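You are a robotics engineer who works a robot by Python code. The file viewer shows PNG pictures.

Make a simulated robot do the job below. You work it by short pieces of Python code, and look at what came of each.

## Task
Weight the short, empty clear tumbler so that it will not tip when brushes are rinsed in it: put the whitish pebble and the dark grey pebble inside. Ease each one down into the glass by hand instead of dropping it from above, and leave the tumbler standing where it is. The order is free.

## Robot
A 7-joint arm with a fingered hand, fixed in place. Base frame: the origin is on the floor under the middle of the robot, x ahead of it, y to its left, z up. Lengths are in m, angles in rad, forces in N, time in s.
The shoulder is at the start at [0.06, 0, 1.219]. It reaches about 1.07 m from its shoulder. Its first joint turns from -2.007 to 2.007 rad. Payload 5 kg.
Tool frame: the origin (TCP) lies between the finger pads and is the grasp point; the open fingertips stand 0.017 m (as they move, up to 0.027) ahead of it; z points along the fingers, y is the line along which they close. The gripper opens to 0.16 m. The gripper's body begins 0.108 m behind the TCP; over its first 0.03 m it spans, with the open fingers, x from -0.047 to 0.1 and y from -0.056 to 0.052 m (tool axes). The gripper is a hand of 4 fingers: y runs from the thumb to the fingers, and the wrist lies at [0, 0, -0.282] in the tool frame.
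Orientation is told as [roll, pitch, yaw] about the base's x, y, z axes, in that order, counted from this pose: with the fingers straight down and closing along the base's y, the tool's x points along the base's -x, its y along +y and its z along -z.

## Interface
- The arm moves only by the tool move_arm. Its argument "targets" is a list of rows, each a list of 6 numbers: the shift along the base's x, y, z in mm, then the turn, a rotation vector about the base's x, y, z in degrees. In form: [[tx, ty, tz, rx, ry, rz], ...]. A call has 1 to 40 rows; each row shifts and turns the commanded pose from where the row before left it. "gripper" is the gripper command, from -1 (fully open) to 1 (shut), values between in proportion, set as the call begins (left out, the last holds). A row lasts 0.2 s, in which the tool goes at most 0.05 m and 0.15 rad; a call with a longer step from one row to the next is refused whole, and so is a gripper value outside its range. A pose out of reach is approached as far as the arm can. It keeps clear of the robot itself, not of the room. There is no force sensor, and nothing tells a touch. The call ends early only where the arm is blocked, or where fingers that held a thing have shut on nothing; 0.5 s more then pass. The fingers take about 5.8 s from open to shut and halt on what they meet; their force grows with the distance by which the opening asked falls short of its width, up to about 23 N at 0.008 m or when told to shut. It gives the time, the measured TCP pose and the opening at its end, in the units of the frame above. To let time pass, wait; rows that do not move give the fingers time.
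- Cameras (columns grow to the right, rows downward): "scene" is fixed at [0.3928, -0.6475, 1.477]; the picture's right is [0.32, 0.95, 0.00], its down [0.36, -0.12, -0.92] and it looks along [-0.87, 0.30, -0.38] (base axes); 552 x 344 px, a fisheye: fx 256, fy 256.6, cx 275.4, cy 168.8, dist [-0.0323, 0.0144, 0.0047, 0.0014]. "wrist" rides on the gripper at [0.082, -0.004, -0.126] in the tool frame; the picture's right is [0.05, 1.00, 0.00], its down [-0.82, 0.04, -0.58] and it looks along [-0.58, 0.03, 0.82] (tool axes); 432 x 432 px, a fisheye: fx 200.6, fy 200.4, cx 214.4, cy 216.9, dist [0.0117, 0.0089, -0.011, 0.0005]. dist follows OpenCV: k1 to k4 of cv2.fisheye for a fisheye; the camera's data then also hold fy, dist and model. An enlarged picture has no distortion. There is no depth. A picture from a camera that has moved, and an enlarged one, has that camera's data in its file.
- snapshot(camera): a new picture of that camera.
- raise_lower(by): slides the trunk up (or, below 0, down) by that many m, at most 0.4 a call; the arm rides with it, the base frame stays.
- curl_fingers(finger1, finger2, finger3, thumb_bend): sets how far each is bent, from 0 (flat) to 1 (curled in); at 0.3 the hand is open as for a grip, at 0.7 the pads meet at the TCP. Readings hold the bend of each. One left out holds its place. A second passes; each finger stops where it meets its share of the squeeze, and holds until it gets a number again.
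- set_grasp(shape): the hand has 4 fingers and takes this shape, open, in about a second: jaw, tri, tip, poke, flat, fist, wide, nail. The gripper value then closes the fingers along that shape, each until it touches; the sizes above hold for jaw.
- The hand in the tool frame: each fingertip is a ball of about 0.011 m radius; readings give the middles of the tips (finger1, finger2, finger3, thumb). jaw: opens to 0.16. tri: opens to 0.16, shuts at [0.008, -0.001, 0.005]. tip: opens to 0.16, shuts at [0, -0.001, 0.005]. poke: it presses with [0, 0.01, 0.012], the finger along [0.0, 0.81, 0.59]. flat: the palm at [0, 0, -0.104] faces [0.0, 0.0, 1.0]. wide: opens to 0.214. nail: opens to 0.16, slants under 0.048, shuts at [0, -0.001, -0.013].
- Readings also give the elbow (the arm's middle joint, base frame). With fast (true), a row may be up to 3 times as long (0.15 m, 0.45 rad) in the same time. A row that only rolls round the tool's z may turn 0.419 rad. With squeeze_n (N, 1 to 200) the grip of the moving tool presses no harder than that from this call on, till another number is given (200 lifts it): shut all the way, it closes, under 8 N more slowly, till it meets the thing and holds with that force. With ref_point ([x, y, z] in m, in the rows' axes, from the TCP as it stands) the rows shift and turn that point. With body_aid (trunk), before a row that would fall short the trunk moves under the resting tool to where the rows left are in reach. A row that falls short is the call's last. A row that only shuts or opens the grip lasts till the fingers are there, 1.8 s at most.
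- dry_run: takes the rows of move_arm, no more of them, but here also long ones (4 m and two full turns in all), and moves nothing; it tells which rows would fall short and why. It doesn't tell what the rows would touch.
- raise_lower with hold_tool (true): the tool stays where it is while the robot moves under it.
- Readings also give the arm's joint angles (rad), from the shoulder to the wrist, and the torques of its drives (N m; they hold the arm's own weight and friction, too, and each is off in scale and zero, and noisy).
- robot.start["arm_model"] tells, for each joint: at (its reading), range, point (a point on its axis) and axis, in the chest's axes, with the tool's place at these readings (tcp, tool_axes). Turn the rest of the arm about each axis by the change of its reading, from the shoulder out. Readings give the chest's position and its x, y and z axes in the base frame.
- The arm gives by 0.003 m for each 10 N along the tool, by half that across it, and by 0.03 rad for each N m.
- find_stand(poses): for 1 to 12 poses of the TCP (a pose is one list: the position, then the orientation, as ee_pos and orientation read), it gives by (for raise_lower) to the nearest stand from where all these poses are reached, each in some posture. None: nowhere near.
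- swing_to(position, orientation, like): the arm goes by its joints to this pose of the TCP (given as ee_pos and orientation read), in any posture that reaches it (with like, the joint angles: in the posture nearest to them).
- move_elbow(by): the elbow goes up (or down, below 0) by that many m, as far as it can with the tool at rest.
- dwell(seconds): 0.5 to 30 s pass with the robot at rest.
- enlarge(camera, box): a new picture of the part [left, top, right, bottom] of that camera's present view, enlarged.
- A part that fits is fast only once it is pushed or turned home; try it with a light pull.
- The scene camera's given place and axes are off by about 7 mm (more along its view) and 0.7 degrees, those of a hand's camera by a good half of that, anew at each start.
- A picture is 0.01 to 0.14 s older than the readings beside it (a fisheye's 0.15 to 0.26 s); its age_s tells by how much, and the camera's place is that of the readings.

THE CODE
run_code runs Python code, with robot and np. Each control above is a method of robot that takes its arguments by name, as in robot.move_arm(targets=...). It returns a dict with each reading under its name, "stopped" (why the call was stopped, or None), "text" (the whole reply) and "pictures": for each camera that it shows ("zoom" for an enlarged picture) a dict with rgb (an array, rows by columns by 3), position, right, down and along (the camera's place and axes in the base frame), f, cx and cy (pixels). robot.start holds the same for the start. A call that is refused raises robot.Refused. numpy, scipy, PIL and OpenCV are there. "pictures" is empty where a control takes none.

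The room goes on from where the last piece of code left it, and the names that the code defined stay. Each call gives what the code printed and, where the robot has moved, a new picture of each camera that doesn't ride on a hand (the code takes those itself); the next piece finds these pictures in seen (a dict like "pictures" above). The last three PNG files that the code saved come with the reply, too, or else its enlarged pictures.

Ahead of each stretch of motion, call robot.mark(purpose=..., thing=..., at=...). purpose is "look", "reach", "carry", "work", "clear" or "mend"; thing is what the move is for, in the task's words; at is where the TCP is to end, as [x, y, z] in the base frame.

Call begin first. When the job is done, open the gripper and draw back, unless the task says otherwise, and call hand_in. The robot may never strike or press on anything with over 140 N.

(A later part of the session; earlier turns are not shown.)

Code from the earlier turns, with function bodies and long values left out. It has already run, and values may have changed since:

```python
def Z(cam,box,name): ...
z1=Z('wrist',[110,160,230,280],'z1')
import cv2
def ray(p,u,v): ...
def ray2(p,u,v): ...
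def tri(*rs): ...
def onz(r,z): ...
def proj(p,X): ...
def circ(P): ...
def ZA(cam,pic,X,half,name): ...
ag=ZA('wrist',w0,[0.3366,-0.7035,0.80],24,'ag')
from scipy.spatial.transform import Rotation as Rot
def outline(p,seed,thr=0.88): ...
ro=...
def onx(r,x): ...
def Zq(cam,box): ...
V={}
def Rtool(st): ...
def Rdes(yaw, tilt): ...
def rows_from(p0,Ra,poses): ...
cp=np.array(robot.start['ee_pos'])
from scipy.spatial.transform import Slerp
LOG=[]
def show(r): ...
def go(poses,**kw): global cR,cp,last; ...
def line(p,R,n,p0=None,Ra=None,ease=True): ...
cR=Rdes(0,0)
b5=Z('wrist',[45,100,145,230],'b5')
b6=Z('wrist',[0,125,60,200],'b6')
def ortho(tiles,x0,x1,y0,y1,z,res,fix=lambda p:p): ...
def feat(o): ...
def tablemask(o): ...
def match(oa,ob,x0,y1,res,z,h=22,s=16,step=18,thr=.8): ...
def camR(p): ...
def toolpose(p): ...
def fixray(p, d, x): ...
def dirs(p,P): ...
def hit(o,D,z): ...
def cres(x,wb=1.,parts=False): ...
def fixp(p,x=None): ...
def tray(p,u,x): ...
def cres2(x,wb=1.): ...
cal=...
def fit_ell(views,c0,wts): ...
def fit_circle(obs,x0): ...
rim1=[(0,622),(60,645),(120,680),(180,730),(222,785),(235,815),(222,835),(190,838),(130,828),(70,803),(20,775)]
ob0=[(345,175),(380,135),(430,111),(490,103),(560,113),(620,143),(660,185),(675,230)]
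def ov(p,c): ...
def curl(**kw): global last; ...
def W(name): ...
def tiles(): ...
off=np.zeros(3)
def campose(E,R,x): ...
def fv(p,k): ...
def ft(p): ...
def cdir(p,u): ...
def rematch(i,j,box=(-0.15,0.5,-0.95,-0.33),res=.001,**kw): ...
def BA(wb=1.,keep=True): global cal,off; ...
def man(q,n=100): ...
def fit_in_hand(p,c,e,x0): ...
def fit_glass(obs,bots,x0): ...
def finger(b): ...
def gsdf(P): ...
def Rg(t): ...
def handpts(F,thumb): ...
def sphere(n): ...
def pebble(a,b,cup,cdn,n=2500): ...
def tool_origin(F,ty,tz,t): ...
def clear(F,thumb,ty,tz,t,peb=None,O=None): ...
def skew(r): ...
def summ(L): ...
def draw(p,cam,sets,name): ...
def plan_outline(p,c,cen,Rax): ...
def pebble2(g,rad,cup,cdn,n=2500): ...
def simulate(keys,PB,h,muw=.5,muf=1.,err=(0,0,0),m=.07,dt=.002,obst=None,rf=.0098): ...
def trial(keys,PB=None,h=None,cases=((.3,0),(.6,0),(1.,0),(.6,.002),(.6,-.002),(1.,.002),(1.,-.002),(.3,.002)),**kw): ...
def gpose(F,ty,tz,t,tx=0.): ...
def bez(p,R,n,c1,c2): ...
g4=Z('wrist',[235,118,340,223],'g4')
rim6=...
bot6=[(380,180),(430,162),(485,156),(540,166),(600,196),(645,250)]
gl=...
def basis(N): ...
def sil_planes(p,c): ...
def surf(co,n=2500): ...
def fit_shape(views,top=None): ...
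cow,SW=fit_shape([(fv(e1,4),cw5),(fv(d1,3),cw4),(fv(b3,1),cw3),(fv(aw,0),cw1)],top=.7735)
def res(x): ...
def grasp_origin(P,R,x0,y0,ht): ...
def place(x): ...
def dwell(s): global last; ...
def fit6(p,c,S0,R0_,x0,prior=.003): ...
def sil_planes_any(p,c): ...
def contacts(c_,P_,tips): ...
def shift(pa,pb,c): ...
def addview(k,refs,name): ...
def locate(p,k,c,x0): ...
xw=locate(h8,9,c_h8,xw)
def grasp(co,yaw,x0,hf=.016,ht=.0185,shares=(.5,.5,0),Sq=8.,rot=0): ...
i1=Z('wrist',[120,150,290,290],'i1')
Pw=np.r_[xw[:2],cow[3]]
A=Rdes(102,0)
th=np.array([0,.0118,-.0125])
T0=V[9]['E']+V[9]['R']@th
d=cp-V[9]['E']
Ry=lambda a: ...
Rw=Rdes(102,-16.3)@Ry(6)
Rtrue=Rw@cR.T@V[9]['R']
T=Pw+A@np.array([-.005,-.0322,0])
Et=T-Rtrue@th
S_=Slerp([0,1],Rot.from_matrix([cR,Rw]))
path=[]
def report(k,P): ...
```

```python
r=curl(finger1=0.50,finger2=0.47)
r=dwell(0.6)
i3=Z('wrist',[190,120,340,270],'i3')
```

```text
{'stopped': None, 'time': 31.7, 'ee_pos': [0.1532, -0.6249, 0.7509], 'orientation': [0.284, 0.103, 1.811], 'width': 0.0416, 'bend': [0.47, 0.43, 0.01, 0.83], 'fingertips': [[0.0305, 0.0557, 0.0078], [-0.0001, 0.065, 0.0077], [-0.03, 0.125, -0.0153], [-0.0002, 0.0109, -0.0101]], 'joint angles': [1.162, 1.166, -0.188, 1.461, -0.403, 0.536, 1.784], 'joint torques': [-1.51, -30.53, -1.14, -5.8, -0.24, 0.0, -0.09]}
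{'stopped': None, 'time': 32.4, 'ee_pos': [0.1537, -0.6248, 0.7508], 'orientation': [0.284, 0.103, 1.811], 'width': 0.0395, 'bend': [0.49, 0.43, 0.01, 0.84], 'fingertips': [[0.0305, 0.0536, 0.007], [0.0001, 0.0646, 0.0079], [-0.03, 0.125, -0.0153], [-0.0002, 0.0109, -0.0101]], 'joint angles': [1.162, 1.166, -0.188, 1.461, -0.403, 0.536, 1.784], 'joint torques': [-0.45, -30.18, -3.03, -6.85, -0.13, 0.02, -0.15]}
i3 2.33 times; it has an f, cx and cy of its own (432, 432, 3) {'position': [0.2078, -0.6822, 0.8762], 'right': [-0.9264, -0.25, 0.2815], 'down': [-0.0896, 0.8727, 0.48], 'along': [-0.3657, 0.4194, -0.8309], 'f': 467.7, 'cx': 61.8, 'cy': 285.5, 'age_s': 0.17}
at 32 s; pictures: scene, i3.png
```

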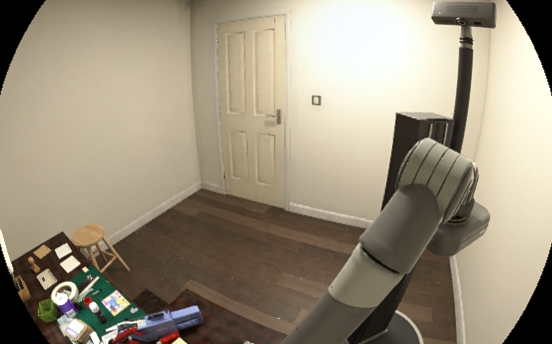

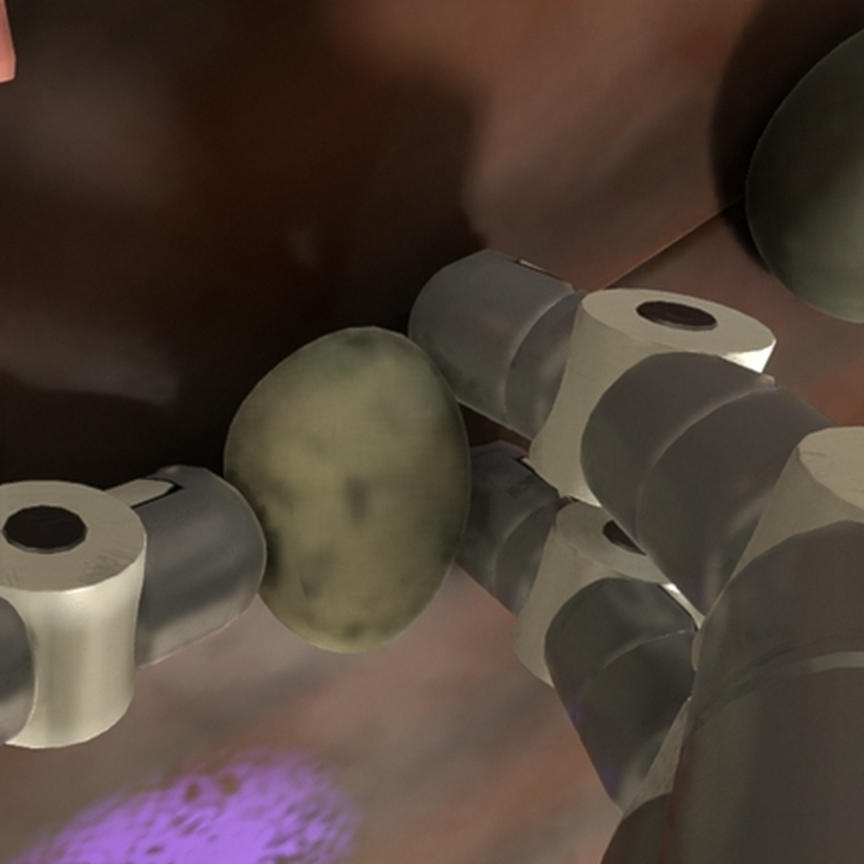

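```python
p0=cp.copy()
r=go([(p0+[0,0,z],cR) for z in(.001,.0025,.005,.009,.012,.013)])
i4=Z('wrist',[190,120,340,270],'i4')
c_i3=man([(365,326),(405,338),(437,373),(461,420),(470,480),(464,535),(443,588),(408,632),(355,652),(305,641),(265,603),(238,545),(224,475),(235,420),(267,373),(315,339)])
try: shift(i3,i4,c_i3)
except Exception as e: print('no match')
```

```text
{'stopped': None, 'time': 33.9, 'ee_pos': [0.1537, -0.624, 0.7638], 'orientation': [0.287, 0.101, 1.812], 'width': 0.0376, 'bend': [0.49, 0.43, 0.01, 0.83], 'fingertips': [[0.0296, 0.0534, 0.0052], [0.0001, 0.0646, 0.0079], [-0.03, 0.125, -0.0153], [0.0006, 0.013, -0.0109]], 'joint angles': [1.157, 1.14, -0.194, 1.477, -0.405, 0.553, 1.773], 'joint torques': [-0.17, -31.43, -3.03, -7.43, -0.46, 0.0, -0.23]}
i4 2.33 times; it has an f, cx and cy of its own (432, 432, 3) {'position': [0.2098, -0.6825, 0.8889], 'right': [-0.924, -0.2528, 0.2871], 'down': [-0.0889, 0.8719, 0.4817], 'along': [-0.372, 0.4195, -0.828], 'f': 467.7, 'cx': 61.8, 'cy': 285.5, 'age_s': 0.187}
cc 0.89 shift px [4.1815 1.4407] scale 0.9868774 rot -2.1707485
at 34 s; pictures: scene, i4.png
```

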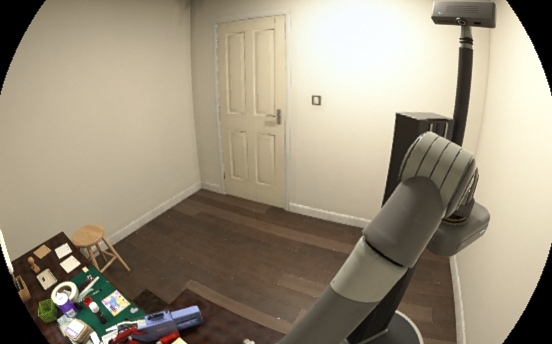

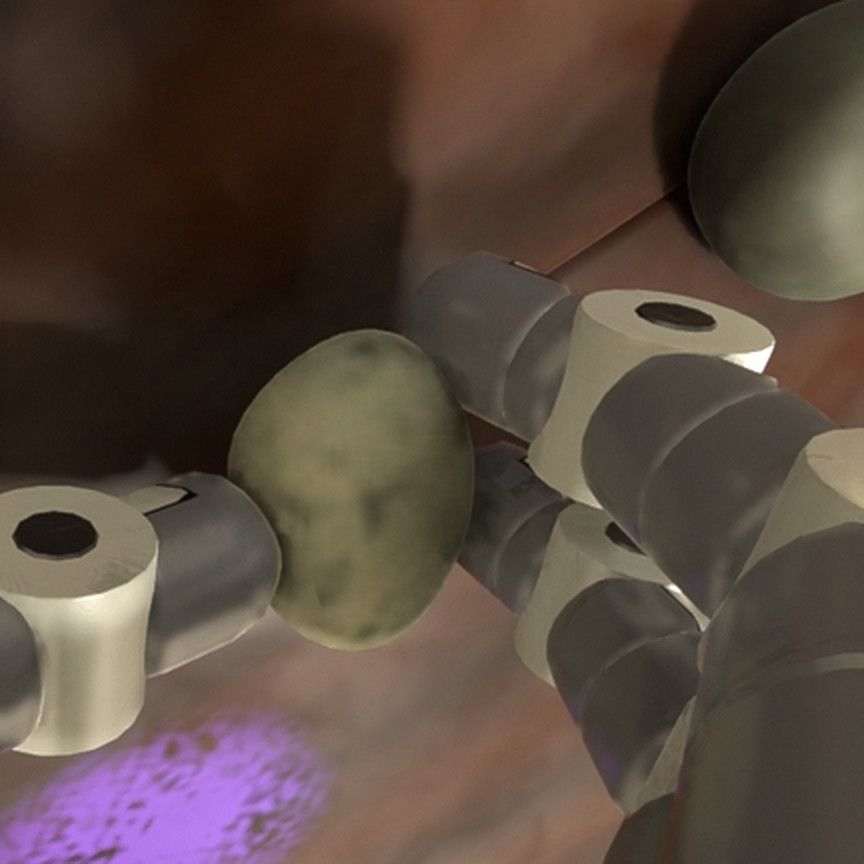

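```python
r=dwell(1.0)
i5=Z('wrist',[190,120,340,270],'i5')
shift(i4,i5,c_i3)
c_i4=man([(372,329),(408,340),(440,374),(464,420),(474,480),(467,535),(444,586),(408,630),(355,650),(308,640),(272,607),(242,545),(228,475),(239,422),(272,377),(322,342)])
Rin=V[10]['R'].T@Rot.from_euler('z',xw[2]).as_matrix()
contacts(*fit6(ft(i3),c_i3,SW-cow[1:4],Rin,[.004,.04,0]),LOG[-3]['fingertips'])
c_,P_=fit6(ft(i4),c_i4,SW-cow[1:4],Rin,[.004,.04,0]);contacts(c_,P_,last['fingertips'])
```

```text
{'stopped': None, 'time': 34.9, 'ee_pos': [0.1534, -0.624, 0.7637], 'orientation': [0.287, 0.101, 1.812], 'width': 0.0375, 'bend': [0.49, 0.43, 0.01, 0.83], 'fingertips': [[0.0296, 0.0534, 0.0052], [-0.0001, 0.0656, 0.0075], [-0.03, 0.125, -0.0153], [0.0006, 0.013, -0.0109]], 'joint angles': [1.157, 1.141, -0.194, 1.477, -0.405, 0.553, 1.773], 'joint torques': [0.44, -32.55, -2.6, -7.87, -0.52, 0.13, -0.2]}
i5 2.33 times; it has an f, cx and cy of its own (432, 432, 3) {'position': [0.2095, -0.6826, 0.8888], 'right': [-0.924, -0.2526, 0.2871], 'down': [-0.0886, 0.8718, 0.4818], 'along': [-0.372, 0.4197, -0.8279], 'f': 467.7, 'cx': 61.8, 'cy': 285.5, 'age_s': 0.187}
cc 0.97 shift px [-0.6863 -1.0951] scale 0.98907274 rot 0.6718448
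c [ 0.005   0.0375 -0.0015] rot [-0.9031  1.7168 -2.721 ] rms 0.00018
   -1.8 [0.6366 0.741  0.2137]
   -1.0 [-0.017   0.9218  0.3874]
   -3.7 [-0.3295 -0.8886 -0.3192]
c [ 0.0042  0.0383 -0.0004] rot [-1.4733  3.0552 -2.1574] rms 0.00024
   -3.2 [0.7005 0.7128 0.0333]
   -1.3 [0.0418 0.9676 0.2491]
   -4.5 [-0.1841 -0.865  -0.4669]
at 35 s; pictures: scene, i5.png
```

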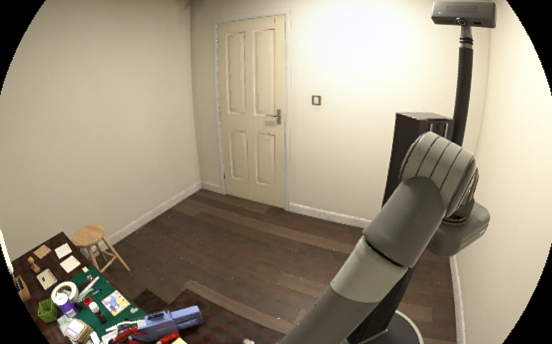

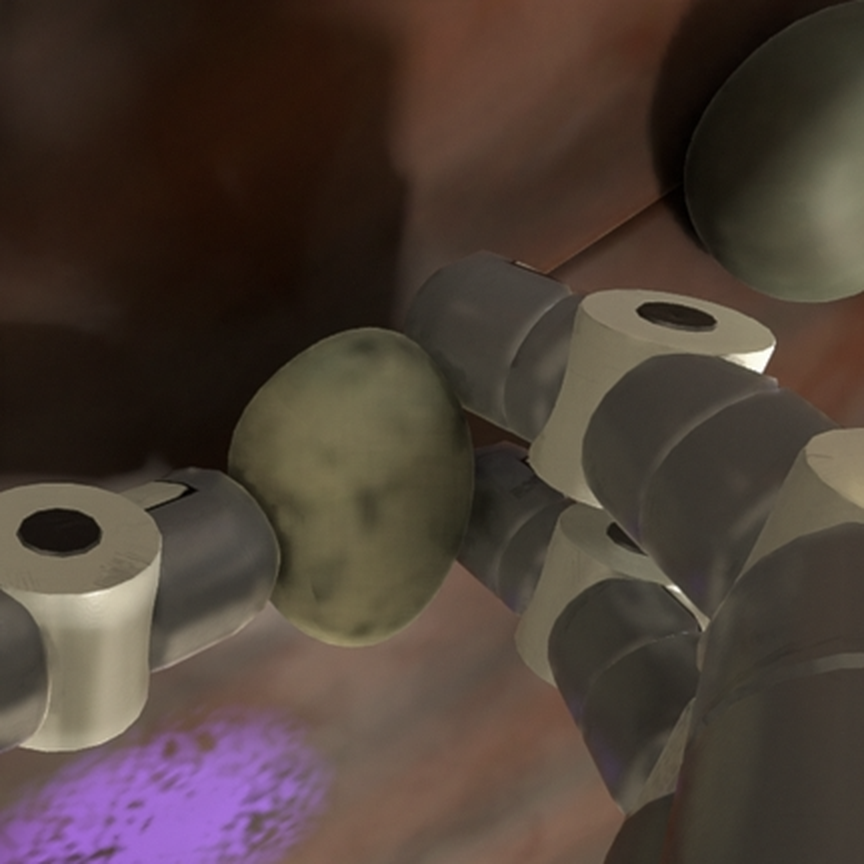

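```python
c_i5=man([(372,326),(408,337),(440,371),(464,417),(474,478),(467,532),(444,583),(408,627),(355,646),(308,636),(272,603),(242,541),(228,471),(239,418),(272,373),(322,339)])
c_,P_=fit6(ft(i5),c_i5,SW-cow[1:4],Rin,[.004,.04,0]);contacts(c_,P_,last['fingertips'])
from scipy.interpolate import interp1d
RI,RO,RB,DEP=.0376,.0402,.0328,.081
_bs=np.linspace(.3,.6,31);FI=interp1d(_bs,np.array([finger(b) for b in _bs]),axis=0)
def fing3(b1,b2): return np.array([np.c_[np.full(4,x),FI(b)] for x,b in((.03,b1),(0,b2))])
class Plan:
    def __init__(s,b1,b2):
        s.b=(b1,b2);J=fing3(b1,b2);s.mid=J[:,0].mean(0);d=J[0,0]-J[1,0];s.psi=np.degrees(np.arctan2(d[1],d[0]))
    def pose(s,tx,ty,tz,t,q=0,dpsi=0):
        R=Rg(t)@Ry(q)@Rot.from_euler('z',-s.psi+dpsi,degrees=True).as_matrix();return np.array([tx,ty,tz])-R@s.mid,R
def clear3(O,R,b1,b2,thumb,peb=None):
    J=fing3(b1,b2);out=[];s=np.linspace(0,1,15)[:,None]
    for f in(0,1):
        P=np.vstack([J[f,l]*(1-s)+J[f,l+1]*s for l in range(3)]);out.append((gsdf(O+P@R.T)[0]-.011).min())
    Tt=np.c_[np.zeros(3),thumb];P=O+np.vstack([Tt[l]*(1-s)+Tt[l+1]*s for l in range(2)])@R.T;d=(Tt[0]-Tt[1])/np.linalg.norm(Tt[0]-Tt[1]);nl=O+(Tt[0]+.0145*d+.01*np.array([0,-d[2],d[1]])+[[.006,0,0],[-.006,0,0]])@R.T
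    out+=[min((gsdf(P)[0]-.0135).min(),gsdf(nl)[0].min()),min(P[:,2].min()-.0135,nl[:,2].min())+.092]
    F3=np.array([[-.03,.125,-.015],[-.03,.112,-.036],[-.03,.085,-.068],[-.03,.037,-.108]]);P=O+np.vstack([F3[l]*(1-s)+F3[l+1]*s for l in range(3)])@R.T
    out+=[(gsdf(P)[0]-.0115).min(),P[:,2].min()-.011+.092]
    if peb is not None: Pp=O+peb@R.T;out+=[gsdf(Pp)[0].min(),Pp[:,2].min()]
    return np.array(out)*1000
PL=Plan(.486,.428);print(PL.psi)
THc=np.array([[.013,-.0105],[-.005,-.0255],[-.0415,-.0475]])
for t in(12,16,20,24):
  for tx in(0,.003):
    for ty in(.001,-.002):
        for tz in np.arange(.02,-.04,-.0005):
            O,R=PL.pose(tx,ty,tz,t);c=clear3(O,R,*PL.b,THc,c_+P_)
            if c[:3].min()<2.5 or c[-2]<1.5: break
        print(t,tx,ty,'tz',round(tz,4),c.round(1),'peb',O+R@c_)
```

```text
c [0.0045 0.0384 0.0001] rot [-1.6558  3.3047 -2.5635] rms 0.00025
   -3.5 [0.6814 0.7269 0.0853]
   -1.5 [-0.0036  0.979   0.2038]
   -4.2 [-0.2883 -0.8328 -0.4726]
-21.13982480926687
12 0 0.001 tz -0.0065 [  9.8   7.5   2.5  94.1  30.3  86.    2.3 -10.2] peb [ 0.0023 -0.0203  0.0044]
12 0 -0.002 tz -0.005 [10.1  9.1  5.4 95.6 29.2 87.5  1.4 -8.7] peb [ 0.0023 -0.0233  0.0059]
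12 0.003 0.001 tz -0.0055 [11.6  5.4  3.3 95.1 32.9 87.   1.4 -9.2] peb [ 0.0053 -0.0203  0.0054]
12 0.003 -0.002 tz -0.0035 [13.2  6.8  6.4 97.1 32.  89.   1.2 -7.2] peb [ 0.0053 -0.0233  0.0074]
16 0 0.001 tz -0.0095 [  6.8   5.2   2.1  94.   29.1  79.6   2.1 -12.2] peb [ 0.0023 -0.0195  0.0029]
16 0 -0.002 tz -0.0075 [  9.9   7.6   5.2  96.   28.   81.6   1.4 -10.2] peb [ 0.0023 -0.0225  0.0049]
16 0.003 0.001 tz -0.008 [  8.7   3.7   3.5  95.5  31.9  81.1   1.3 -10.7] peb [ 0.0053 -0.0195  0.0044]
16 0.003 -0.002 tz -0.0055 [12.3  5.9  6.8 98.  31.  83.6  1.3 -8.2] peb [ 0.0053 -0.0225  0.0069]
20 0 0.001 tz -0.012 [  4.5   2.6   2.2  94.2  28.4  73.6   2.3 -13.8] peb [ 0.0023 -0.0186  0.0018]
20 0 -0.002 tz -0.01 [  7.5   5.2   5.   96.2  27.2  75.6   1.4 -11.8] peb [ 0.0023 -0.0216  0.0038]
20 0.003 0.001 tz -0.009 [  6.8   2.3   5.3  97.2  31.5  76.6   2.  -10.8] peb [ 0.0053 -0.0186  0.0048]
20 0.003 -0.002 tz -0.0075 [ 9.9  4.4  7.1 98.7 30.2 78.1  1.4 -9.3] peb [ 0.0053 -0.0216  0.0063]
24 0 0.001 tz -0.01 [  3.8   2.3   7.   99.   28.9  72.2   4.7 -10.9] peb [ 0.0023 -0.0176  0.0051]
24 0 -0.002 tz -0.013 [  4.8   2.6   4.3  96.   26.5  69.2   1.3 -13.9] peb [ 0.0023 -0.0206  0.0021]
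24 0.003 0.001 tz -0.007 [  6.2   2.4  10.1 102.   31.9  75.2   4.6  -7.9] peb [ 0.0053 -0.0176  0.0081]
24 0.003 -0.002 tz -0.0095 [  7.5   2.3   7.6  99.5  29.6  72.7   1.5 -10.4] peb [ 0.0053 -0.0206  0.0056]
at 35 s; pictures: none, as the robot has not moved
```

```python
TI=interp1d([.3,.56,.70,.725,.765,.79,.84],np.array([[[-.092,.004],[-.0816,-.0223],[-.066,-.057]],[[-.042,.0035],[-.047,-.021],[-.065,-.057]],[[-.013,.004],[-.026,-.018],[-.051,-.051]],[[-.008,.0014],[-.023,-.0197],[-.049,-.05]],[[.0008,-.0023],[-.0146,-.0208],[-.0456,-.0487]],[[.007,-.006],[-.0105,-.023],[-.0435,-.0484]],THc]),axis=0)
# key: time, tx,ty,tz, tilt,pitch,dpsi, b1,b2, thumb
def sim3(PL,keys,c0,P0,muw=.5,muf=.7,err=(0,0,0),m=.072,dt=.002,obst=None,rf=.0102):
    keys=np.array(keys,float);T=np.arange(0,keys[-1,0],dt);Tc=np.arange(0,keys[-1,0]+.05,.05)
    Q=np.stack([np.interp(Tc,keys[:,0],keys[:,i]) for i in range(1,9)],1);Jc_=[]
    for q in Q:
        O,R=PL.pose(*q[:6]);Jc_.append(O+err+fing3(*q[6:8])@R.T)
    J=interp1d(Tc,np.array(Jc_),axis=0)(T);Jv=np.gradient(J,dt,axis=0)
    O,R=PL.pose(*Q[0,:6]);c=O+err+R@c0;B=P0;Cv=np.cov(B.T)*.6;I0=m*(np.trace(Cv)*np.eye(3)-Cv)
    for it in range(200):
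        ok=True
        for f in(0,1):
            w=c+B@R.T-J[0,f,0];L=np.linalg.norm(w,axis=1)
            if L.min()<rf-.0001: c=c+w[L.argmin()]/L.min()*.0001;ok=False
        if ok: break
    sim3.gap0=gsdf(c+B@R.T)[0].min()
    while gsdf(c+B@R.T)[0].min()<-.0001: c=c+[0,0,.0001]
    v=np.zeros(6);log=[];k=600.
    for i in range(len(T)):
        P=c+B@R.T;C=[]
        d,n=gsdf(P);s=d<0;C.append((P[s],d[s],n[s],np.zeros((s.sum(),3)),np.full(s.sum(),muw)));nw=s.sum()
        d=P[:,2]+DEP;s=d<0;C.append((P[s],d[s],np.tile([0,0,1.],(s.sum(),1)),np.zeros((s.sum(),3)),np.full(s.sum(),muw)))
        if obst is not None:
            q=(P-obst[0])@obst[2]/obst[1];f=np.linalg.norm(q,axis=1);g=(q/obst[1])@obst[2].T;gn=np.linalg.norm(g,axis=1);d=f*(f-1)/gn;s=d<0
            C.append((P[s],d[s],g[s]/gn[s,None],np.zeros((s.sum(),3)),np.full(s.sum(),muw)))
        nf=0
        for f in(0,1):
            for l in(0,1):
                a,b=J[i,f,l],J[i,f,l+1];t=np.clip((P-a)@(b-a)/((b-a)@(b-a)),0,1)[:,None];w=P-a-t*(b-a);L=np.linalg.norm(w,axis=1);s=L<rf
                if l==1: s&=t[:,0]>0
                if s.any(): C.append((P[s],L[s]-rf,w[s]/L[s,None],Jv[i,f,l]*(1-t[s])+Jv[i,f,l+1]*t[s],np.full(s.sum(),muf)));nf+=1
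        p,d,n,vo,mu=[np.concatenate(x) for x in zip(*C)]
        Mm=np.zeros((6,6));Mm[:3,:3]=m*np.eye(3);Mm[3:,3:]=R@I0@R.T
        rhs0=Mm@v+dt*np.r_[0,0,-9.81*m,0,0,0];vn=np.linalg.solve(Mm,rhs0);fw=np.zeros(3)
        if len(p):
            Jc=np.concatenate([np.tile(np.eye(3),(len(p),1,1)),-skew(p-c)],2);NN=n[:,:,None]*n[:,None,:];vn=v.copy()
            for it in range(4):
                u=Jc@vn-vo;un=(u*n).sum(1);ut=u-un[:,None]*n;cn=k*dt+2;fn=np.maximum(-k*d-cn*un,0);act=fn>0
                Dm=(cn*act)[:,None,None]*NN+(mu*fn/np.maximum(np.linalg.norm(ut,axis=1),3e-4))[:,None,None]*(np.eye(3)-NN)
                f0=(-k*d*act)[:,None]*n+np.einsum('nij,nj->ni',Dm,vo)
                vn=np.linalg.solve(Mm+dt*np.einsum('nia,nib->ab',Jc,Dm@Jc),rhs0+dt*np.einsum('nia,ni->a',Jc,f0))
            fw=(f0-np.einsum('nij,nj->ni',Dm,Jc@vn))[:nw].sum(0)
        v=vn;c=c+dt*v[:3];R=cv2.Rodrigues(dt*v[3:])[0]@R
        log.append(np.r_[T[i],c,np.linalg.norm(v[:3]),np.hypot(*fw[:2]),P[:,2].min(),nf])
    return np.array(log)
def trial3(PL,keys,c0,P0,cases=((.3,.5,0),(.6,.6,0),(.6,1.,0),(.3,.5,.002),(.6,.7,-.002)),cl=True,**kw):
    if cl:
        for k in keys: print(k,clear3(*PL.pose(*k[1:7]),k[7],k[8],TI(k[9])).round(1))
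    for muw,muf,ey in cases:
        L=sim3(PL,keys,c0,P0,muw,muf,err=np.array([0,ey,0]),**kw);print(muw,muf,ey,'gap',round(sim3.gap0,4),summ(L)[:-8])
    return L
b1,b2=PL.b
keys=[(0,0,-.002,-.010,23,0,0,b1,b2,.84),(.1,0,-.002,-.010,23,0,0,b1,b2,.80),(.3,0,-.002,-.010,23,0,0,b1,b2,.765),(.9,0,-.003,-.018,19,0,0,b1,b2,.72),(1.5,0,-.006,-.034,12,0,0,b1,b2,.68),(2.4,0,-.007,-.060,4,0,0,b1,b2,.62),(2.5,0,-.007,-.060,4,0,0,b1,b2,.62),(3.6,0,-.007,-.060,4,0,0,b1-.075,b2-.075,.62),(3.9,0,-.007,-.060,4,0,0,b1-.075,b2-.075,.62)]
L=trial3(PL,keys,c_,P_)
for k in(keys[0],keys[4],keys[5],keys[-1]):
    O,R=PL.pose(*k[1:7]);print((1000*(O+fing3(k[7],k[8])@R.T))[:,:3].round(0).tolist())
```

```text
(0, 0, -0.002, -0.01, 23, 0, 0, 0.486, 0.428, 0.84) [ 6.5  4.3  6.6 98.3 27.1 73. ]
(0.1, 0, -0.002, -0.01, 23, 0, 0, 0.486, 0.428, 0.8) [ 6.5  4.3  9.6 96.9 27.1 73. ]
(0.3, 0, -0.002, -0.01, 23, 0, 0, 0.486, 0.428, 0.765) [ 6.5  4.3 12.5 95.8 27.1 73. ]
(0.9, 0, -0.003, -0.018, 19, 0, 0, 0.486, 0.428, 0.72) [ 5.9  3.2 15.5 83.3 24.5 68.5]
(1.5, 0, -0.006, -0.034, 12, 0, 0, 0.486, 0.428, 0.68) [ 7.4  4.6 28.7 59.2 16.6 58.5]
(2.4, 0, -0.007, -0.06, 4, 0, 0, 0.486, 0.428, 0.62) [ 5.5  4.4 45.7 24.   4.6 39.2]
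(2.5, 0, -0.007, -0.06, 4, 0, 0, 0.486, 0.428, 0.62) [ 5.5  4.4 45.7 24.   4.6 39.2]
(3.6, 0, -0.007, -0.06, 4, 0, 0, 0.411, 0.353, 0.62) [ 6.2 -1.  45.7 24.   4.6 39.2]
(3.9, 0, -0.007, -0.06, 4, 0, 0, 0.411, 0.353, 0.62) [ 6.2 -1.  45.7 24.   4.6 39.2]
0.3 0.5 0 gap 0.002 vmax 0.88@0.9 Fwall 87.33@3.3 mom 1.876@3.3 lastcontact t 3.9 bottom -0.083 end [ 0.0118  0.0102 -0.0707]
0.6 0.6 0 gap 0.002 vmax 0.19@3.1 Fwall 0.57@0.1 mom 0.054@0.1 lastcontact t 3.1 bottom -0.081 end [ 0.0039 -0.0194 -0.0598]
0.6 1.0 0 gap 0.002 vmax 0.43@3.6 Fwall 0.70@3.7 mom 0.044@0.1 lastcontact t 3.9 bottom -0.081 end [ 0.0043 -0.0165 -0.0635]
0.3 0.5 0.002 gap 0.0032 vmax 1.02@0.2 Fwall 77.45@3.1 mom 1.641@3.1 lastcontact t 3.9 bottom -0.085 end [ 0.005   0.018  -0.0711]
0.6 0.7 -0.002 gap 0.0007 vmax 0.20@3.3 Fwall 0.46@0.1 mom 0.045@0.1 lastcontact t 3.3 bottom -0.081 end [ 0.002  -0.0199 -0.0592]
[[[-16.0, -2.0, -10.0], [-11.0, 18.0, 4.0], [-10.0, 37.0, 41.0]], [[16.0, -2.0, -10.0], [20.0, 15.0, 7.0], [19.0, 31.0, 46.0]]]
[[[-16.0, -6.0, -34.0], [-11.0, 10.0, -16.0], [-10.0, 23.0, 23.0]], [[16.0, -6.0, -34.0], [20.0, 8.0, -14.0], [19.0, 16.0, 27.0]]]
[[[-16.0, -7.0, -60.0], [-11.0, 7.0, -40.0], [-10.0, 14.0, 1.0]], [[16.0, -7.0, -60.0], [20.0, 4.0, -38.0], [19.0, 6.0, 4.0]]]
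[[[-11.0, 7.0, -61.0], [-8.0, 16.0, -38.0], [-8.0, 17.0, 3.0]], [[21.0, 7.0, -61.0], [23.0, 12.0, -37.0], [20.0, 7.0, 5.0]]]
at 35 s; pictures: none, as the robot has not moved
```

```python
def mk(k0,k1,k2,k3,op=.075,tx=-.001):
    return [(0,tx,*k0,0,0,b1,b2,.84),(.3,tx,*k0,0,0,b1,b2,.765),(.9,tx,*k1,0,0,b1,b2,.72),(1.5,-.002,*k2,0,0,b1,b2,.68),(2.4,-.003,*k3,0,0,b1,b2,.62),(2.5,-.003,*k3,0,0,b1,b2,.62),(3.6,-.003,*k3,0,0,b1-op,b2-op,.62),(3.9,-.003,*k3,0,0,b1-op,b2-op,.62)]
CS=((.2,.5,0),(.35,.5,0),(.6,.6,0),(.8,1.,0),(.3,.5,.002),(.6,.7,-.002))
for a in [((-.0055,-.008,32),(-.007,-.018,24),(-.009,-.034,15),(-.006,-.060,4)),((-.008,-.007,38),(-.0085,-.018,28),(-.009,-.034,16),(-.006,-.060,4))]:
    keys=mk(*a);print(a,clear3(*PL.pose(*keys[0][1:7]),b1,b2,THc,c_+P_).round(1));L=trial3(PL,keys,c_,P_,CS)
```

```text
((-0.0055, -0.008, 32), (-0.007, -0.018, 24), (-0.009, -0.034, 15), (-0.006, -0.06, 4)) [  6.    5.1  14.4 106.1  24.6  67.2   5.3  -7.3]
(0, -0.001, -0.0055, -0.008, 32, 0, 0, 0.486, 0.428, 0.84) [  6.    5.1  14.4 106.1  24.6  67.2]
(0.3, -0.001, -0.0055, -0.008, 32, 0, 0, 0.486, 0.428, 0.765) [  6.    5.1  20.2 106.3  24.6  67.2]
(0.9, -0.001, -0.007, -0.018, 24, 0, 0, 0.486, 0.428, 0.72) [ 6.2  4.9 19.1 89.2 21.7 64.2]
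(1.5, -0.002, -0.009, -0.034, 15, 0, 0, 0.486, 0.428, 0.68) [ 4.4  6.9 30.7 63.2 13.9 56. ]
(2.4, -0.003, -0.006, -0.06, 4, 0, 0, 0.486, 0.428, 0.62) [ 3.   7.1 45.4 24.   2.2 39.2]
(2.5, -0.003, -0.006, -0.06, 4, 0, 0, 0.486, 0.428, 0.62) [ 3.   7.1 45.4 24.   2.2 39.2]
(3.6, -0.003, -0.006, -0.06, 4, 0, 0, 0.411, 0.353, 0.62) [ 3.9  1.1 45.4 24.   2.2 39.2]
(3.9, -0.003, -0.006, -0.06, 4, 0, 0, 0.411, 0.353, 0.62) [ 3.9  1.1 45.4 24.   2.2 39.2]
0.2 0.5 0 gap 0.0052 vmax 0.25@0.0 Fwall 0.55@3.0 mom 0.044@0.1 lastcontact t 3.9 bottom -0.081 end [ 0.0012 -0.0147 -0.0672]
0.35 0.5 0 gap 0.0052 vmax 0.25@0.0 Fwall 0.59@0.4 mom 0.057@0.4 lastcontact t 3.9 bottom -0.081 end [ 0.0059 -0.0176 -0.0625]
0.6 0.6 0 gap 0.0052 vmax 0.25@3.1 Fwall 0.66@0.1 mom 0.065@0.1 lastcontact t 3.1 bottom -0.081 end [-0.0001 -0.0193 -0.0609]
0.8 1.0 0 gap 0.0052 vmax 0.24@0.0 Fwall 0.64@0.1 mom 0.063@0.1 lastcontact t 3.9 bottom -0.061 end [ 0.0019 -0.0163 -0.0463]
0.3 0.5 0.002 gap 0.0064 vmax 0.28@0.0 Fwall 0.60@0.1 mom 0.058@0.1 lastcontact t 3.4 bottom -0.081 end [ 0.0062 -0.0173 -0.0631]
0.6 0.7 -0.002 gap 0.0039 vmax 0.28@3.3 Fwall 0.43@2.5 mom 0.043@0.4 lastcontact t 3.3 bottom -0.081 end [ 0.0001 -0.0188 -0.0616]
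((-0.008, -0.007, 38), (-0.0085, -0.018, 28), (-0.009, -0.034, 16), (-0.006, -0.06, 4)) [  5.4   5.2  18.9 110.7  23.3  63.    6.5  -5.3]
(0, -0.001, -0.008, -0.007, 38, 0, 0, 0.486, 0.428, 0.84) [  5.4   5.2  18.9 110.7  23.3  63. ]
(0.3, -0.001, -0.008, -0.007, 38, 0, 0, 0.486, 0.428, 0.765) [  5.4   5.2  24.9 112.6  23.3  63. ]
(0.9, -0.001, -0.0085, -0.018, 28, 0, 0, 0.486, 0.428, 0.72) [ 5.1  4.6 20.5 93.8 20.9 60.7]
(1.5, -0.002, -0.009, -0.034, 16, 0, 0, 0.486, 0.428, 0.68) [ 4.4  6.5 30.3 64.6 13.9 55.1]
(2.4, -0.003, -0.006, -0.06, 4, 0, 0, 0.486, 0.428, 0.62) [ 3.   7.1 45.4 24.   2.2 39.2]
(2.5, -0.003, -0.006, -0.06, 4, 0, 0, 0.486, 0.428, 0.62) [ 3.   7.1 45.4 24.   2.2 39.2]
(3.6, -0.003, -0.006, -0.06, 4, 0, 0, 0.411, 0.353, 0.62) [ 3.9  1.1 45.4 24.   2.2 39.2]
(3.9, -0.003, -0.006, -0.06, 4, 0, 0, 0.411, 0.353, 0.62) [ 3.9  1.1 45.4 24.   2.2 39.2]
0.2 0.5 0 gap 0.0066 vmax 0.27@0.1 Fwall 0.55@3.0 mom 0.052@0.1 lastcontact t 3.9 bottom -0.081 end [ 0.0013 -0.0146 -0.0673]
0.35 0.5 0 gap 0.0066 vmax 0.27@0.1 Fwall 0.49@2.9 mom 0.045@0.1 lastcontact t 3.9 bottom -0.081 end [ 0.0059 -0.0175 -0.0623]
0.6 0.6 0 gap 0.0066 vmax 0.27@0.1 Fwall 0.50@0.1 mom 0.050@0.1 lastcontact t 3.1 bottom -0.081 end [ 0.0003 -0.0193 -0.0609]
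0.8 1.0 0 gap 0.0066 vmax 0.28@0.1 Fwall 0.46@0.1 mom 0.046@0.1 lastcontact t 3.9 bottom -0.060 end [ 0.0021 -0.0162 -0.0456]
0.3 0.5 0.002 gap 0.0079 vmax 0.31@0.1 Fwall 0.57@0.1 mom 0.056@0.1 lastcontact t 3.4 bottom -0.081 end [ 0.0061 -0.0172 -0.0632]
0.6 0.7 -0.002 gap 0.0053 vmax 0.28@3.3 Fwall 0.43@2.5 mom 0.035@0.1 lastcontact t 3.3 bottom -0.081 end [ 0.0001 -0.0188 -0.0616]
at 35 s; pictures: none, as the robot has not moved
```

```python
YAW=120
def gp(PL,*a):
    Rz=Rot.from_euler('z',YAW,degrees=True).as_matrix();O,R=PL.pose(*a);return gl[:3]+Rz@O,Rz@R
def bezp(pt,p,R,n,d1,d2):  # curve for the tool point pt
    a=cp+cR@pt;b=np.array(p)+R@pt;S=Slerp([0,1],Rot.from_matrix([cR,R]));out=[]
    for i in range(1,n+1):
        t=i/n;s=min(1,0.2*t+0.8*(3*t*t-2*t**3));Rq=S(s).as_matrix()
        out.append(((1-s)**3*a+3*(1-s)**2*s*(a+d1)+3*(1-s)*s*s*(b+d2)+s**3*b-Rq@pt,Rq))
    return out
gl=fit_glass([(fv(ag,0),ro),(fv(b6,1),rim1),(fv(g4,6),rim6*3)],[(fv(ag,0),ob0),(fv(b5,1),[(5,238),(60,270),(115,320),(160,385),(176,440)]),(fv(g4,6),bot6*3)],gl)
p,R=gp(PL,0,.08,.028,30);p=p-off
path=bezp(c_,p,R,10,np.array([.01,0,.06]),np.array([-.05,.02,0.0]))
print([(q+Rq@c_).round(3).tolist() for q,Rq in path],[round(np.linalg.norm(r[3:]),1) for r in rows_from(cp,cR,path)])
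print(robot.dry_run(targets=rows_from(cp,cR,path+[gp(PL,0,-.0055,-.011,30),gp(PL,-.003,-.006,-.06,6,2)]))['text'])
robot.mark(purpose='carry',thing='whitish pebble',at=gp(PL,-.003,-.006,-.06,6,2)[0].tolist())
r=go(path)
j1=Z('wrist',[190,120,340,270],'j1')
w13=addview(11,(0,2,6,7),'w13')
j2=ZA('wrist',fv(w13,11),gl[:3]-[0,0,.01],60,'j2')
```

```text
glass [ 0.3419 -0.6982  0.8406  0.0401  0.0348] 0.00040145173352550275
[[0.119, -0.637, 0.782], [0.125, -0.64, 0.796], [0.138, -0.647, 0.814], [0.159, -0.659, 0.834], [0.186, -0.676, 0.853], [0.215, -0.693, 0.868], [0.243, -0.708, 0.878], [0.264, -0.72, 0.884], [0.278, -0.726, 0.886], [0.285, -0.729, 0.886]] [np.float64(2.0), np.float64(3.8), np.float64(5.2), np.float64(6.1), np.float64(6.6), np.float64(6.6), np.float64(6.1), np.float64(5.2), np.float64(3.8), np.float64(2.0)]
would fall short: row 9, 10, 11 (row 9: the arm is stretched; short by 0.014 m and 0.052 rad; another posture of the arm reaches the last pose; with body_aid the robot looks for a place from which the rows are in reach)
fingertips at the last pose, as now bent (base frame): [[0.358, -0.71, 0.782], [0.342, -0.683, 0.779], [0.276, -0.662, 0.795], [0.391, -0.675, 0.803]]
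{'stopped': None, 'time': 37.7, 'ee_pos': [0.3015, -0.7105, 0.9011], 'orientation': [-0.411, -0.147, 1.766], 'width': 0.0388, 'bend': [0.5, 0.44, 0.01, 0.81], 'fingertips': [[0.0294, 0.0514, 0.006], [-0.0004, 0.0629, 0.0078], [-0.03, 0.125, -0.0153], [-0.0003, 0.0087, -0.0098]], 'joint angles': [1.403, 1.592, 0.164, 0.119, -0.377, 1.925, 0.944], 'joint torques': [1.19, -37.66, 0.94, -11.75, 0.93, 0.68, -0.07]}
j1 2.33 times; it has an f, cx and cy of its own (432, 432, 3) {'position': [0.2754, -0.8144, 1.0038], 'right': [-0.899, -0.1716, -0.4029], 'down': [-0.4071, 0.6668, 0.6243], 'along': [0.1614, 0.7253, -0.6693], 'f': 467.7, 'cx': 61.8, 'cy': 285.5, 'age_s': 0.167}
cam-derived tcp [ 0.3023 -0.7093  0.9002] cmd [ 0.3177 -0.7215  0.9048] rot err deg [-3.036   4.1692  0.541 ]
cal [-0.0049  0.0028  0.0024 -0.001  -0.0028 -0.003   0.7483] matches [37, 10, 36, 0] E [ 0.3023 -0.7103  0.9007] E-cmd [-0.0154  0.0112 -0.0041]
j2 3.05 times; it has an f, cx and cy of its own (432, 432, 3) {'position': [0.2754, -0.8144, 1.0038], 'right': [-0.899, -0.1716, -0.4029], 'down': [-0.4071, 0.6668, 0.6243], 'along': [0.1614, 0.7253, -0.6693], 'f': 612.0, 'cx': 263.1, 'cy': 422.1, 'age_s': 0.167}
at 38 s; pictures: scene, j1.png, w13.png, j2.png
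```

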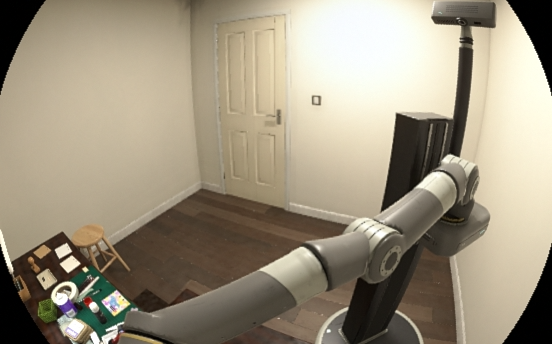

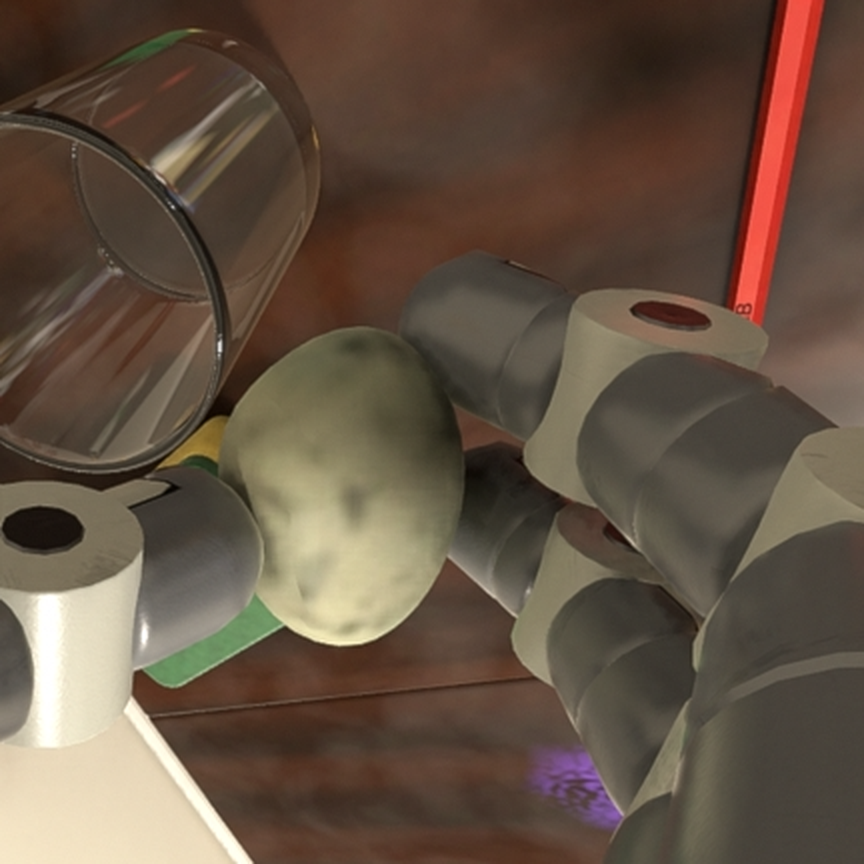

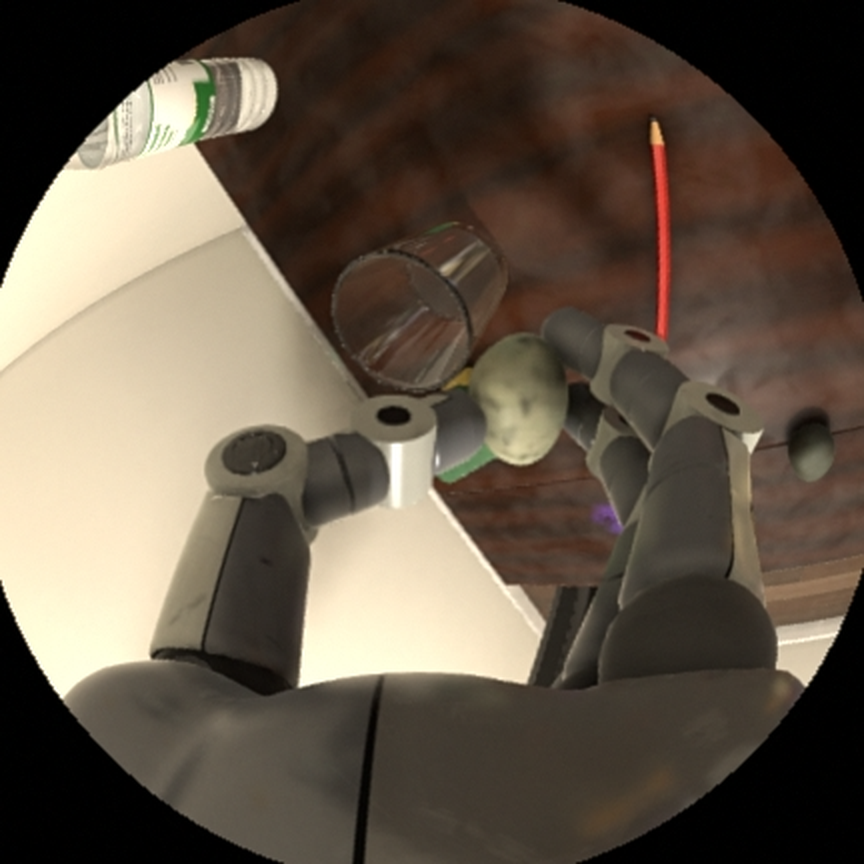

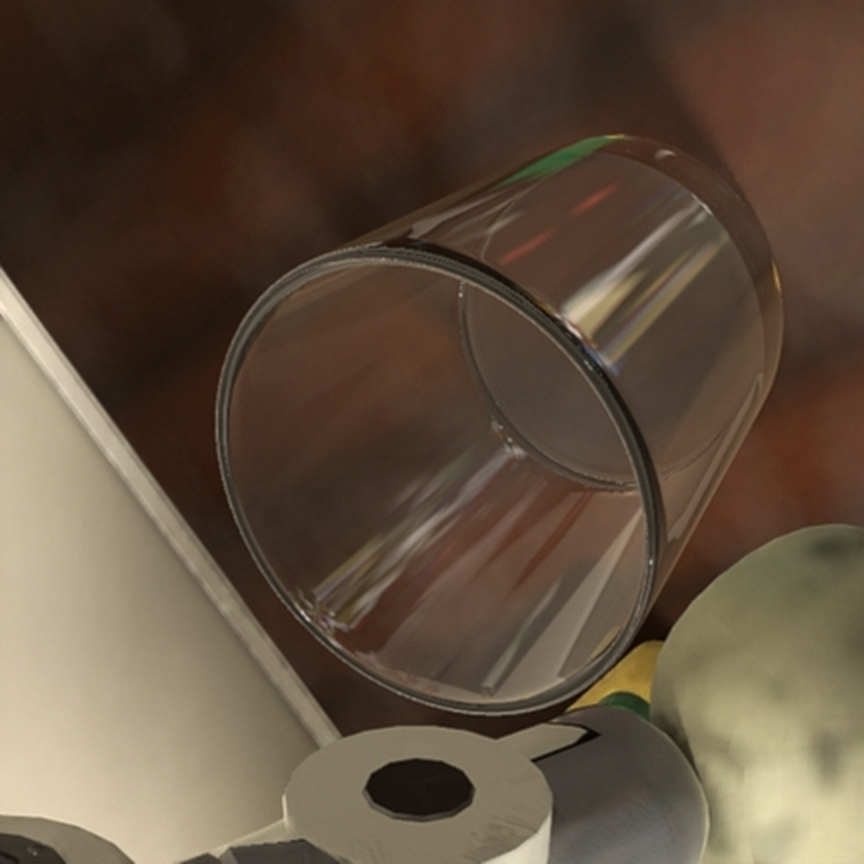

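```python
print(last['text'][:400])
import re,ast
def cmd_tips(rows=[[0,0,0,0,0,0]]):
    t=robot.dry_run(targets=rows)['text'];return np.array(ast.literal_eval(t[t.index('[['):t.index(']]')+2])),t.split('\n')[0]
Tb,t=cmd_tips();print(Tb,t)
Tt=np.array(last['fingertips'])
print(V[11]['E']+Tt@V[11]['R'].T); print(path[8][0]+Tt@path[8][1].T)
rim11=[(215,425),(225,360),(255,302),(305,262),(380,245),(450,252),(520,287),(585,345),(635,420),(663,500),(660,580),(635,645),(585,692),(500,716),(420,704),(345,665),(280,598),(235,515)]
print(circ([onz(ray2(fv(j2,11),*q),gl[2]) for q in rim11]))
for z in(.757,.759,.761,.763): print(z,circ([onz(ray2(fv(j2,11),*q),z) for q in [(462,290),(468,350),(492,405),(540,460),(590,483),(630,488),(690,468)]]))
for YAW in(90,100,105,110):
    out=[]
    for a in((0,-.0055,.02,30),(0,-.0055,-.011,30),(-.002,-.009,-.034,15),(-.003,-.006,-.06,6,2)):
        p,R=gp(PL,*a);out.append(round(np.linalg.norm(p+R@[0,0,-.282]-[.06,0,1.219]),3))
    print(YAW,out,p+R@[-.03,.125,-.015])
for k in(6,11): print(k,np.linalg.norm(V[k]['E']+V[k]['R']@[0,0,-.282]-[.06,0,1.219]),V[k]['st']['joint angles'][3])
c_j1=man([(360,326),(398,337),(430,371),(455,417),(464,476),(458,530),(436,582),(400,626),(347,645),(298,636),(260,602),(233,541),(219,468),(230,416),(263,372),(312,339)])
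c_,P_=fit6(ft(j1),c_j1,SW-cow[1:4],Rin,[.004,.04,0]);contacts(c_,P_,last['fingertips'])
print('sponge',tri(ray2(fv(z1,0),523,703),ray2(fv(b5,1),241,628)),tri(ray2(fv(z1,0),577,620),ray2(fv(b5,1),480,642)))
```

```text
time: 37.7
ee_pos: [0.3015, -0.7105, 0.9011]
orientation: [-0.411, -0.147, 1.766]
width: 0.0388
shape: fingers
bend: [0.5, 0.44, 0.01, 0.81]
fingertips: [[0.0294, 0.0514, 0.006], [-0.0004, 0.0629, 0.0078], [-0.03, 0.125, -0.0153], [-0.0003, 0.0087, -0.0098]]
joint angles: [1.403, 1.592, 0.164, 0.119, -0.377, 1.925, 0.944]
joint torques: [1.19, -37.66, 0.94, -11.75, 0.93, 0.68, -0.07]
elbow: [0.132
[[ 0.264 -0.744  0.871]
 [ 0.248 -0.716  0.869]
 [ 0.177 -0.699  0.87 ]
 [ 0.291 -0.713  0.906]] every row is in reach
[[ 0.2633 -0.7438  0.8707]
 [ 0.2478 -0.7159  0.8688]
 [ 0.1771 -0.6995  0.8695]
 [ 0.2907 -0.7131  0.9062]]
[[ 0.2738 -0.7505  0.8706]
 [ 0.2584 -0.7224  0.869 ]
 [ 0.1879 -0.7056  0.8672]
 [ 0.2997 -0.7211  0.9082]]
(array([ 0.3411, -0.6988]), np.float64(0.0405), np.float64(0.0003))
0.757 (array([ 0.3423, -0.697 ]), np.float64(0.033), np.float64(0.0003))
0.759 (array([ 0.3418, -0.6979]), np.float64(0.0327), np.float64(0.0003))
0.761 (array([ 0.3412, -0.6988]), np.float64(0.0325), np.float64(0.0003))
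0.763 (array([ 0.3406, -0.6998]), np.float64(0.0322), np.float64(0.0003))
90 [np.float64(0.736), np.float64(0.74), np.float64(0.768), np.float64(0.781)] [ 0.3009 -0.6348  0.7949]
100 [np.float64(0.751), np.float64(0.755), np.float64(0.77), np.float64(0.775)] [ 0.2905 -0.6429  0.7949]
105 [np.float64(0.759), np.float64(0.763), np.float64(0.771), np.float64(0.772)] [ 0.2859 -0.6475  0.7949]
110 [np.float64(0.766), np.float64(0.77), np.float64(0.771), np.float64(0.769)] [ 0.2817 -0.6526  0.7949]
6 0.7290430319893868 0.951
11 0.7839674786479287 0.119
c [ 0.0046  0.0369 -0.0002] rot [-1.4414  3.6113 -2.218 ] rms 0.00028
   -4.0 [0.6885 0.7104 0.1459]
   -2.5 [-0.0381  0.957   0.2875]
   -2.0 [-0.2501 -0.8889 -0.3838]
sponge (array([ 0.3062, -0.6248,  0.7856]), [0.0009, 0.0009]) (array([ 0.2624, -0.599 ,  0.7701]), [0.0003, 0.0003])
at 38 s; pictures: scene
```

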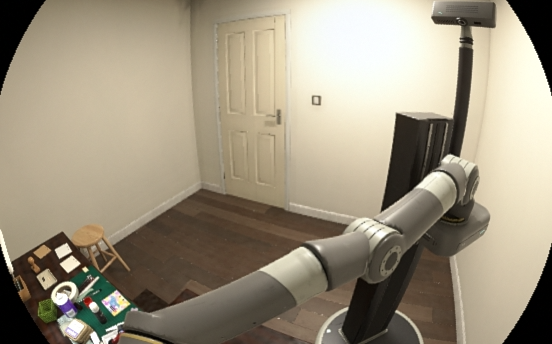

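```python
print(last['text'][400:])
V[11]['cmd']=(np.array(last['ee_pos'])+toolpose(w13)[0])/2-off;BA()
gl=fit_glass([(fv(ag,0),ro),(fv(b6,1),rim1),(fv(g4,6),rim6*3),(fv(j2,11),rim11*3)],[(fv(ag,0),ob0),(fv(g4,6),bot6*3)],gl)
DEP=.080
cp=V[11]['E']-off;cR=V[11]['R'].copy()
PL=Plan(.496,.438);b1,b2=PL.b;THn=np.array([[.0095,-.010],[-.0076,-.026],[-.0424,-.0475]])
YAW=100
K=[(-.001,-.0055,.012,30),(-.001,-.0055,-.010,30),(-.001,-.007,-.020,23,1),(-.002,-.009,-.034,15,2),(-.003,-.006,-.060,5,3)]
for a in K: print(a,clear3(*PL.pose(*a),b1,b2,THn,c_+P_).round(1))
print(clear3(*PL.pose(*K[-1]),b1-.08,b2-.08,TI(.62)).round(1))
for ex in(0,.006,.012):
    ps=[(gp(PL,*a)[0]-off+ex*np.array([.4,-.92,0]),gp(PL,*a)[1]) for a in K]
    print(ex,robot.dry_run(targets=rows_from(cp,cR,ps))['text'].split('\n')[0])
```

```text
8, -0.3767, 1.1754]
out of reach, approached as far as the arm can: row 9 (row 9: the arm is stretched; short by 0.013 m and 0.052 rad)
joints allow a turn about the tool's z of: [1.92, -4.014]
trunk travel left (down, up): [-0.828, 0.162]
chest position: [0.0004, -0.0005, 1.2206]
chest axes: [[1.0, 0.0001, 0.0], [-0.0001, 1.0, 0.0002], [0.0, -0.0002, 1.0]]
cal [-0.005   0.0028  0.0025 -0.001  -0.0028 -0.0031  0.7484] sd [0.0003 0.0003 0.0005 0.0006 0.0005 0.0013 0.0006] off [ 0.0012  0.0015 -0.0004] med mm [(145, 0.14), (128, 0.16), (170, 0.06), (45, 0.12), (36, 0.17), (27, 0.15), (19, 0.17), (70, 0.18), (55, 0.13), (67, 0.15), (84, 0.11), (20, 0.1), (7, 0.23), (37, 0.19), (33, 0.19), (25, 0.21), (32, 0.16), (30, 0.2), (62, 0.14), (46, 0.22), (45, 0.17), (72, 0.14), (23, 0.19), (44, 0.15), (49, 0.26), (37, 0.11), (10, 0.27), (36, 0.12)]
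last view [ 0.3021 -0.7101  0.9006] over table 0.15224963435200145
glass [ 0.3413 -0.6984  0.8407  0.0403  0.0348] 0.0004539716530595657
(-0.001, -0.0055, 0.012, 30) [ 12.5  14.1  33.9 125.4  29.1  88.   19.9  12.3]
(-0.001, -0.0055, -0.01, 30) [  5.4   4.2  12.7 103.4  25.7  66.    3.6  -9.7]
(-0.001, -0.007, -0.02, 23, 1) [  5.6   3.7   2.9  88.6  22.3  61.2  -1.3 -21.1]
(-0.002, -0.009, -0.034, 15, 2) [  4.5   4.9  -0.4  68.9  15.5  53.2  -1.3 -36.9]
(-0.003, -0.006, -0.06, 5, 3) [  3.1   4.5   3.1  35.2   5.2  34.7  -1.3 -65.6]
[ 3.2 -1.5 43.  26.5  5.2 34.7]
0 every row is in reach
0.006 every row is in reach
0.012 every row is in reach
at 38 s; pictures: scene
```

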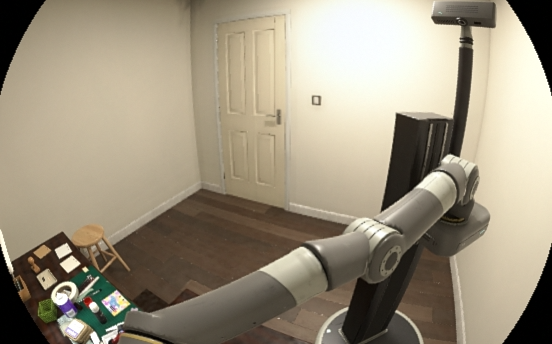

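```python
p,R=gp(PL,*K[0]);p=p-off
path=bezp(c_,p,R,6,np.array([.025,.012,.003]),np.array([-.012,-.004,.012]))
robot.mark(purpose='carry',thing='whitish pebble',at=gp(PL,*K[-1])[0].tolist())
r=go(path)
k1=Z('wrist',[190,120,350,280],'k1')
w14=addview(12,(0,6,11),'w14')
def circle(R,z,n=120): t=np.linspace(0,2*np.pi,n);return np.c_[gl[0]+R*np.cos(t),gl[1]+R*np.sin(t),np.full(n,z)]
def state(k):
    Rz=Rot.from_euler('z',YAW,degrees=True).as_matrix()
    print('tips mid in glass frame',Rz.T@(V[k]['E']+V[k]['R']@PL.mid-gl[:3]),'rot err',Rot.from_matrix(V[k]['R']@cR.T).as_rotvec(degrees=True))
state(12)
draw(k1,fv(k1,12),[(circle(RO,gl[2]),(0,255,255),0),(circle(gl[4],cal[6]),(255,255,0),0),(V[12]['E']+(c_+P_)@V[12]['R'].T,(255,0,0),1)],'ov')
```

```text
{'stopped': None, 'time': 39.4, 'ee_pos': [0.3952, -0.6954, 0.8867], 'orientation': [-0.491, -0.184, 1.419], 'width': 0.037, 'bend': [0.5, 0.44, 0.01, 0.83], 'fingertips': [[0.0302, 0.0505, 0.0057], [0.0006, 0.0618, 0.0079], [-0.03, 0.125, -0.0153], [0.0006, 0.0101, -0.011]], 'joint angles': [1.431, 1.319, 0.335, 0.771, -0.113, 1.236, 1.534], 'joint torques': [-0.2, -35.33, 4.54, -10.61, 0.77, 0.17, -0.19]}
k1 2.12 times; it has an f, cx and cy of its own (432, 432, 3) {'position': [0.3248, -0.7886, 0.9819], 'right': [-0.8653, 0.166, -0.473], 'down': [-0.2003, 0.7504, 0.6298], 'along': [0.4596, 0.6397, -0.6161], 'f': 425.7, 'cx': 56.9, 'cy': 267.4, 'age_s': 0.187}
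cam-derived tcp [ 0.3952 -0.6969  0.8862] cmd [ 0.3937 -0.6982  0.888 ] rot err deg [0.1161 0.142  0.0273]
cal [-0.005   0.0027  0.0025 -0.001  -0.0028 -0.0033  0.7483] matches [10, 62, 25] E [ 0.395  -0.6966  0.887 ] E-cmd [ 0.0013  0.0017 -0.001 ]
tips mid in glass frame [-0.0008 -0.0056  0.0115] rot err [ 0.1335  0.1454 -0.0376]
at 39 s; pictures: scene, k1.png, w14.png, ov.png
```

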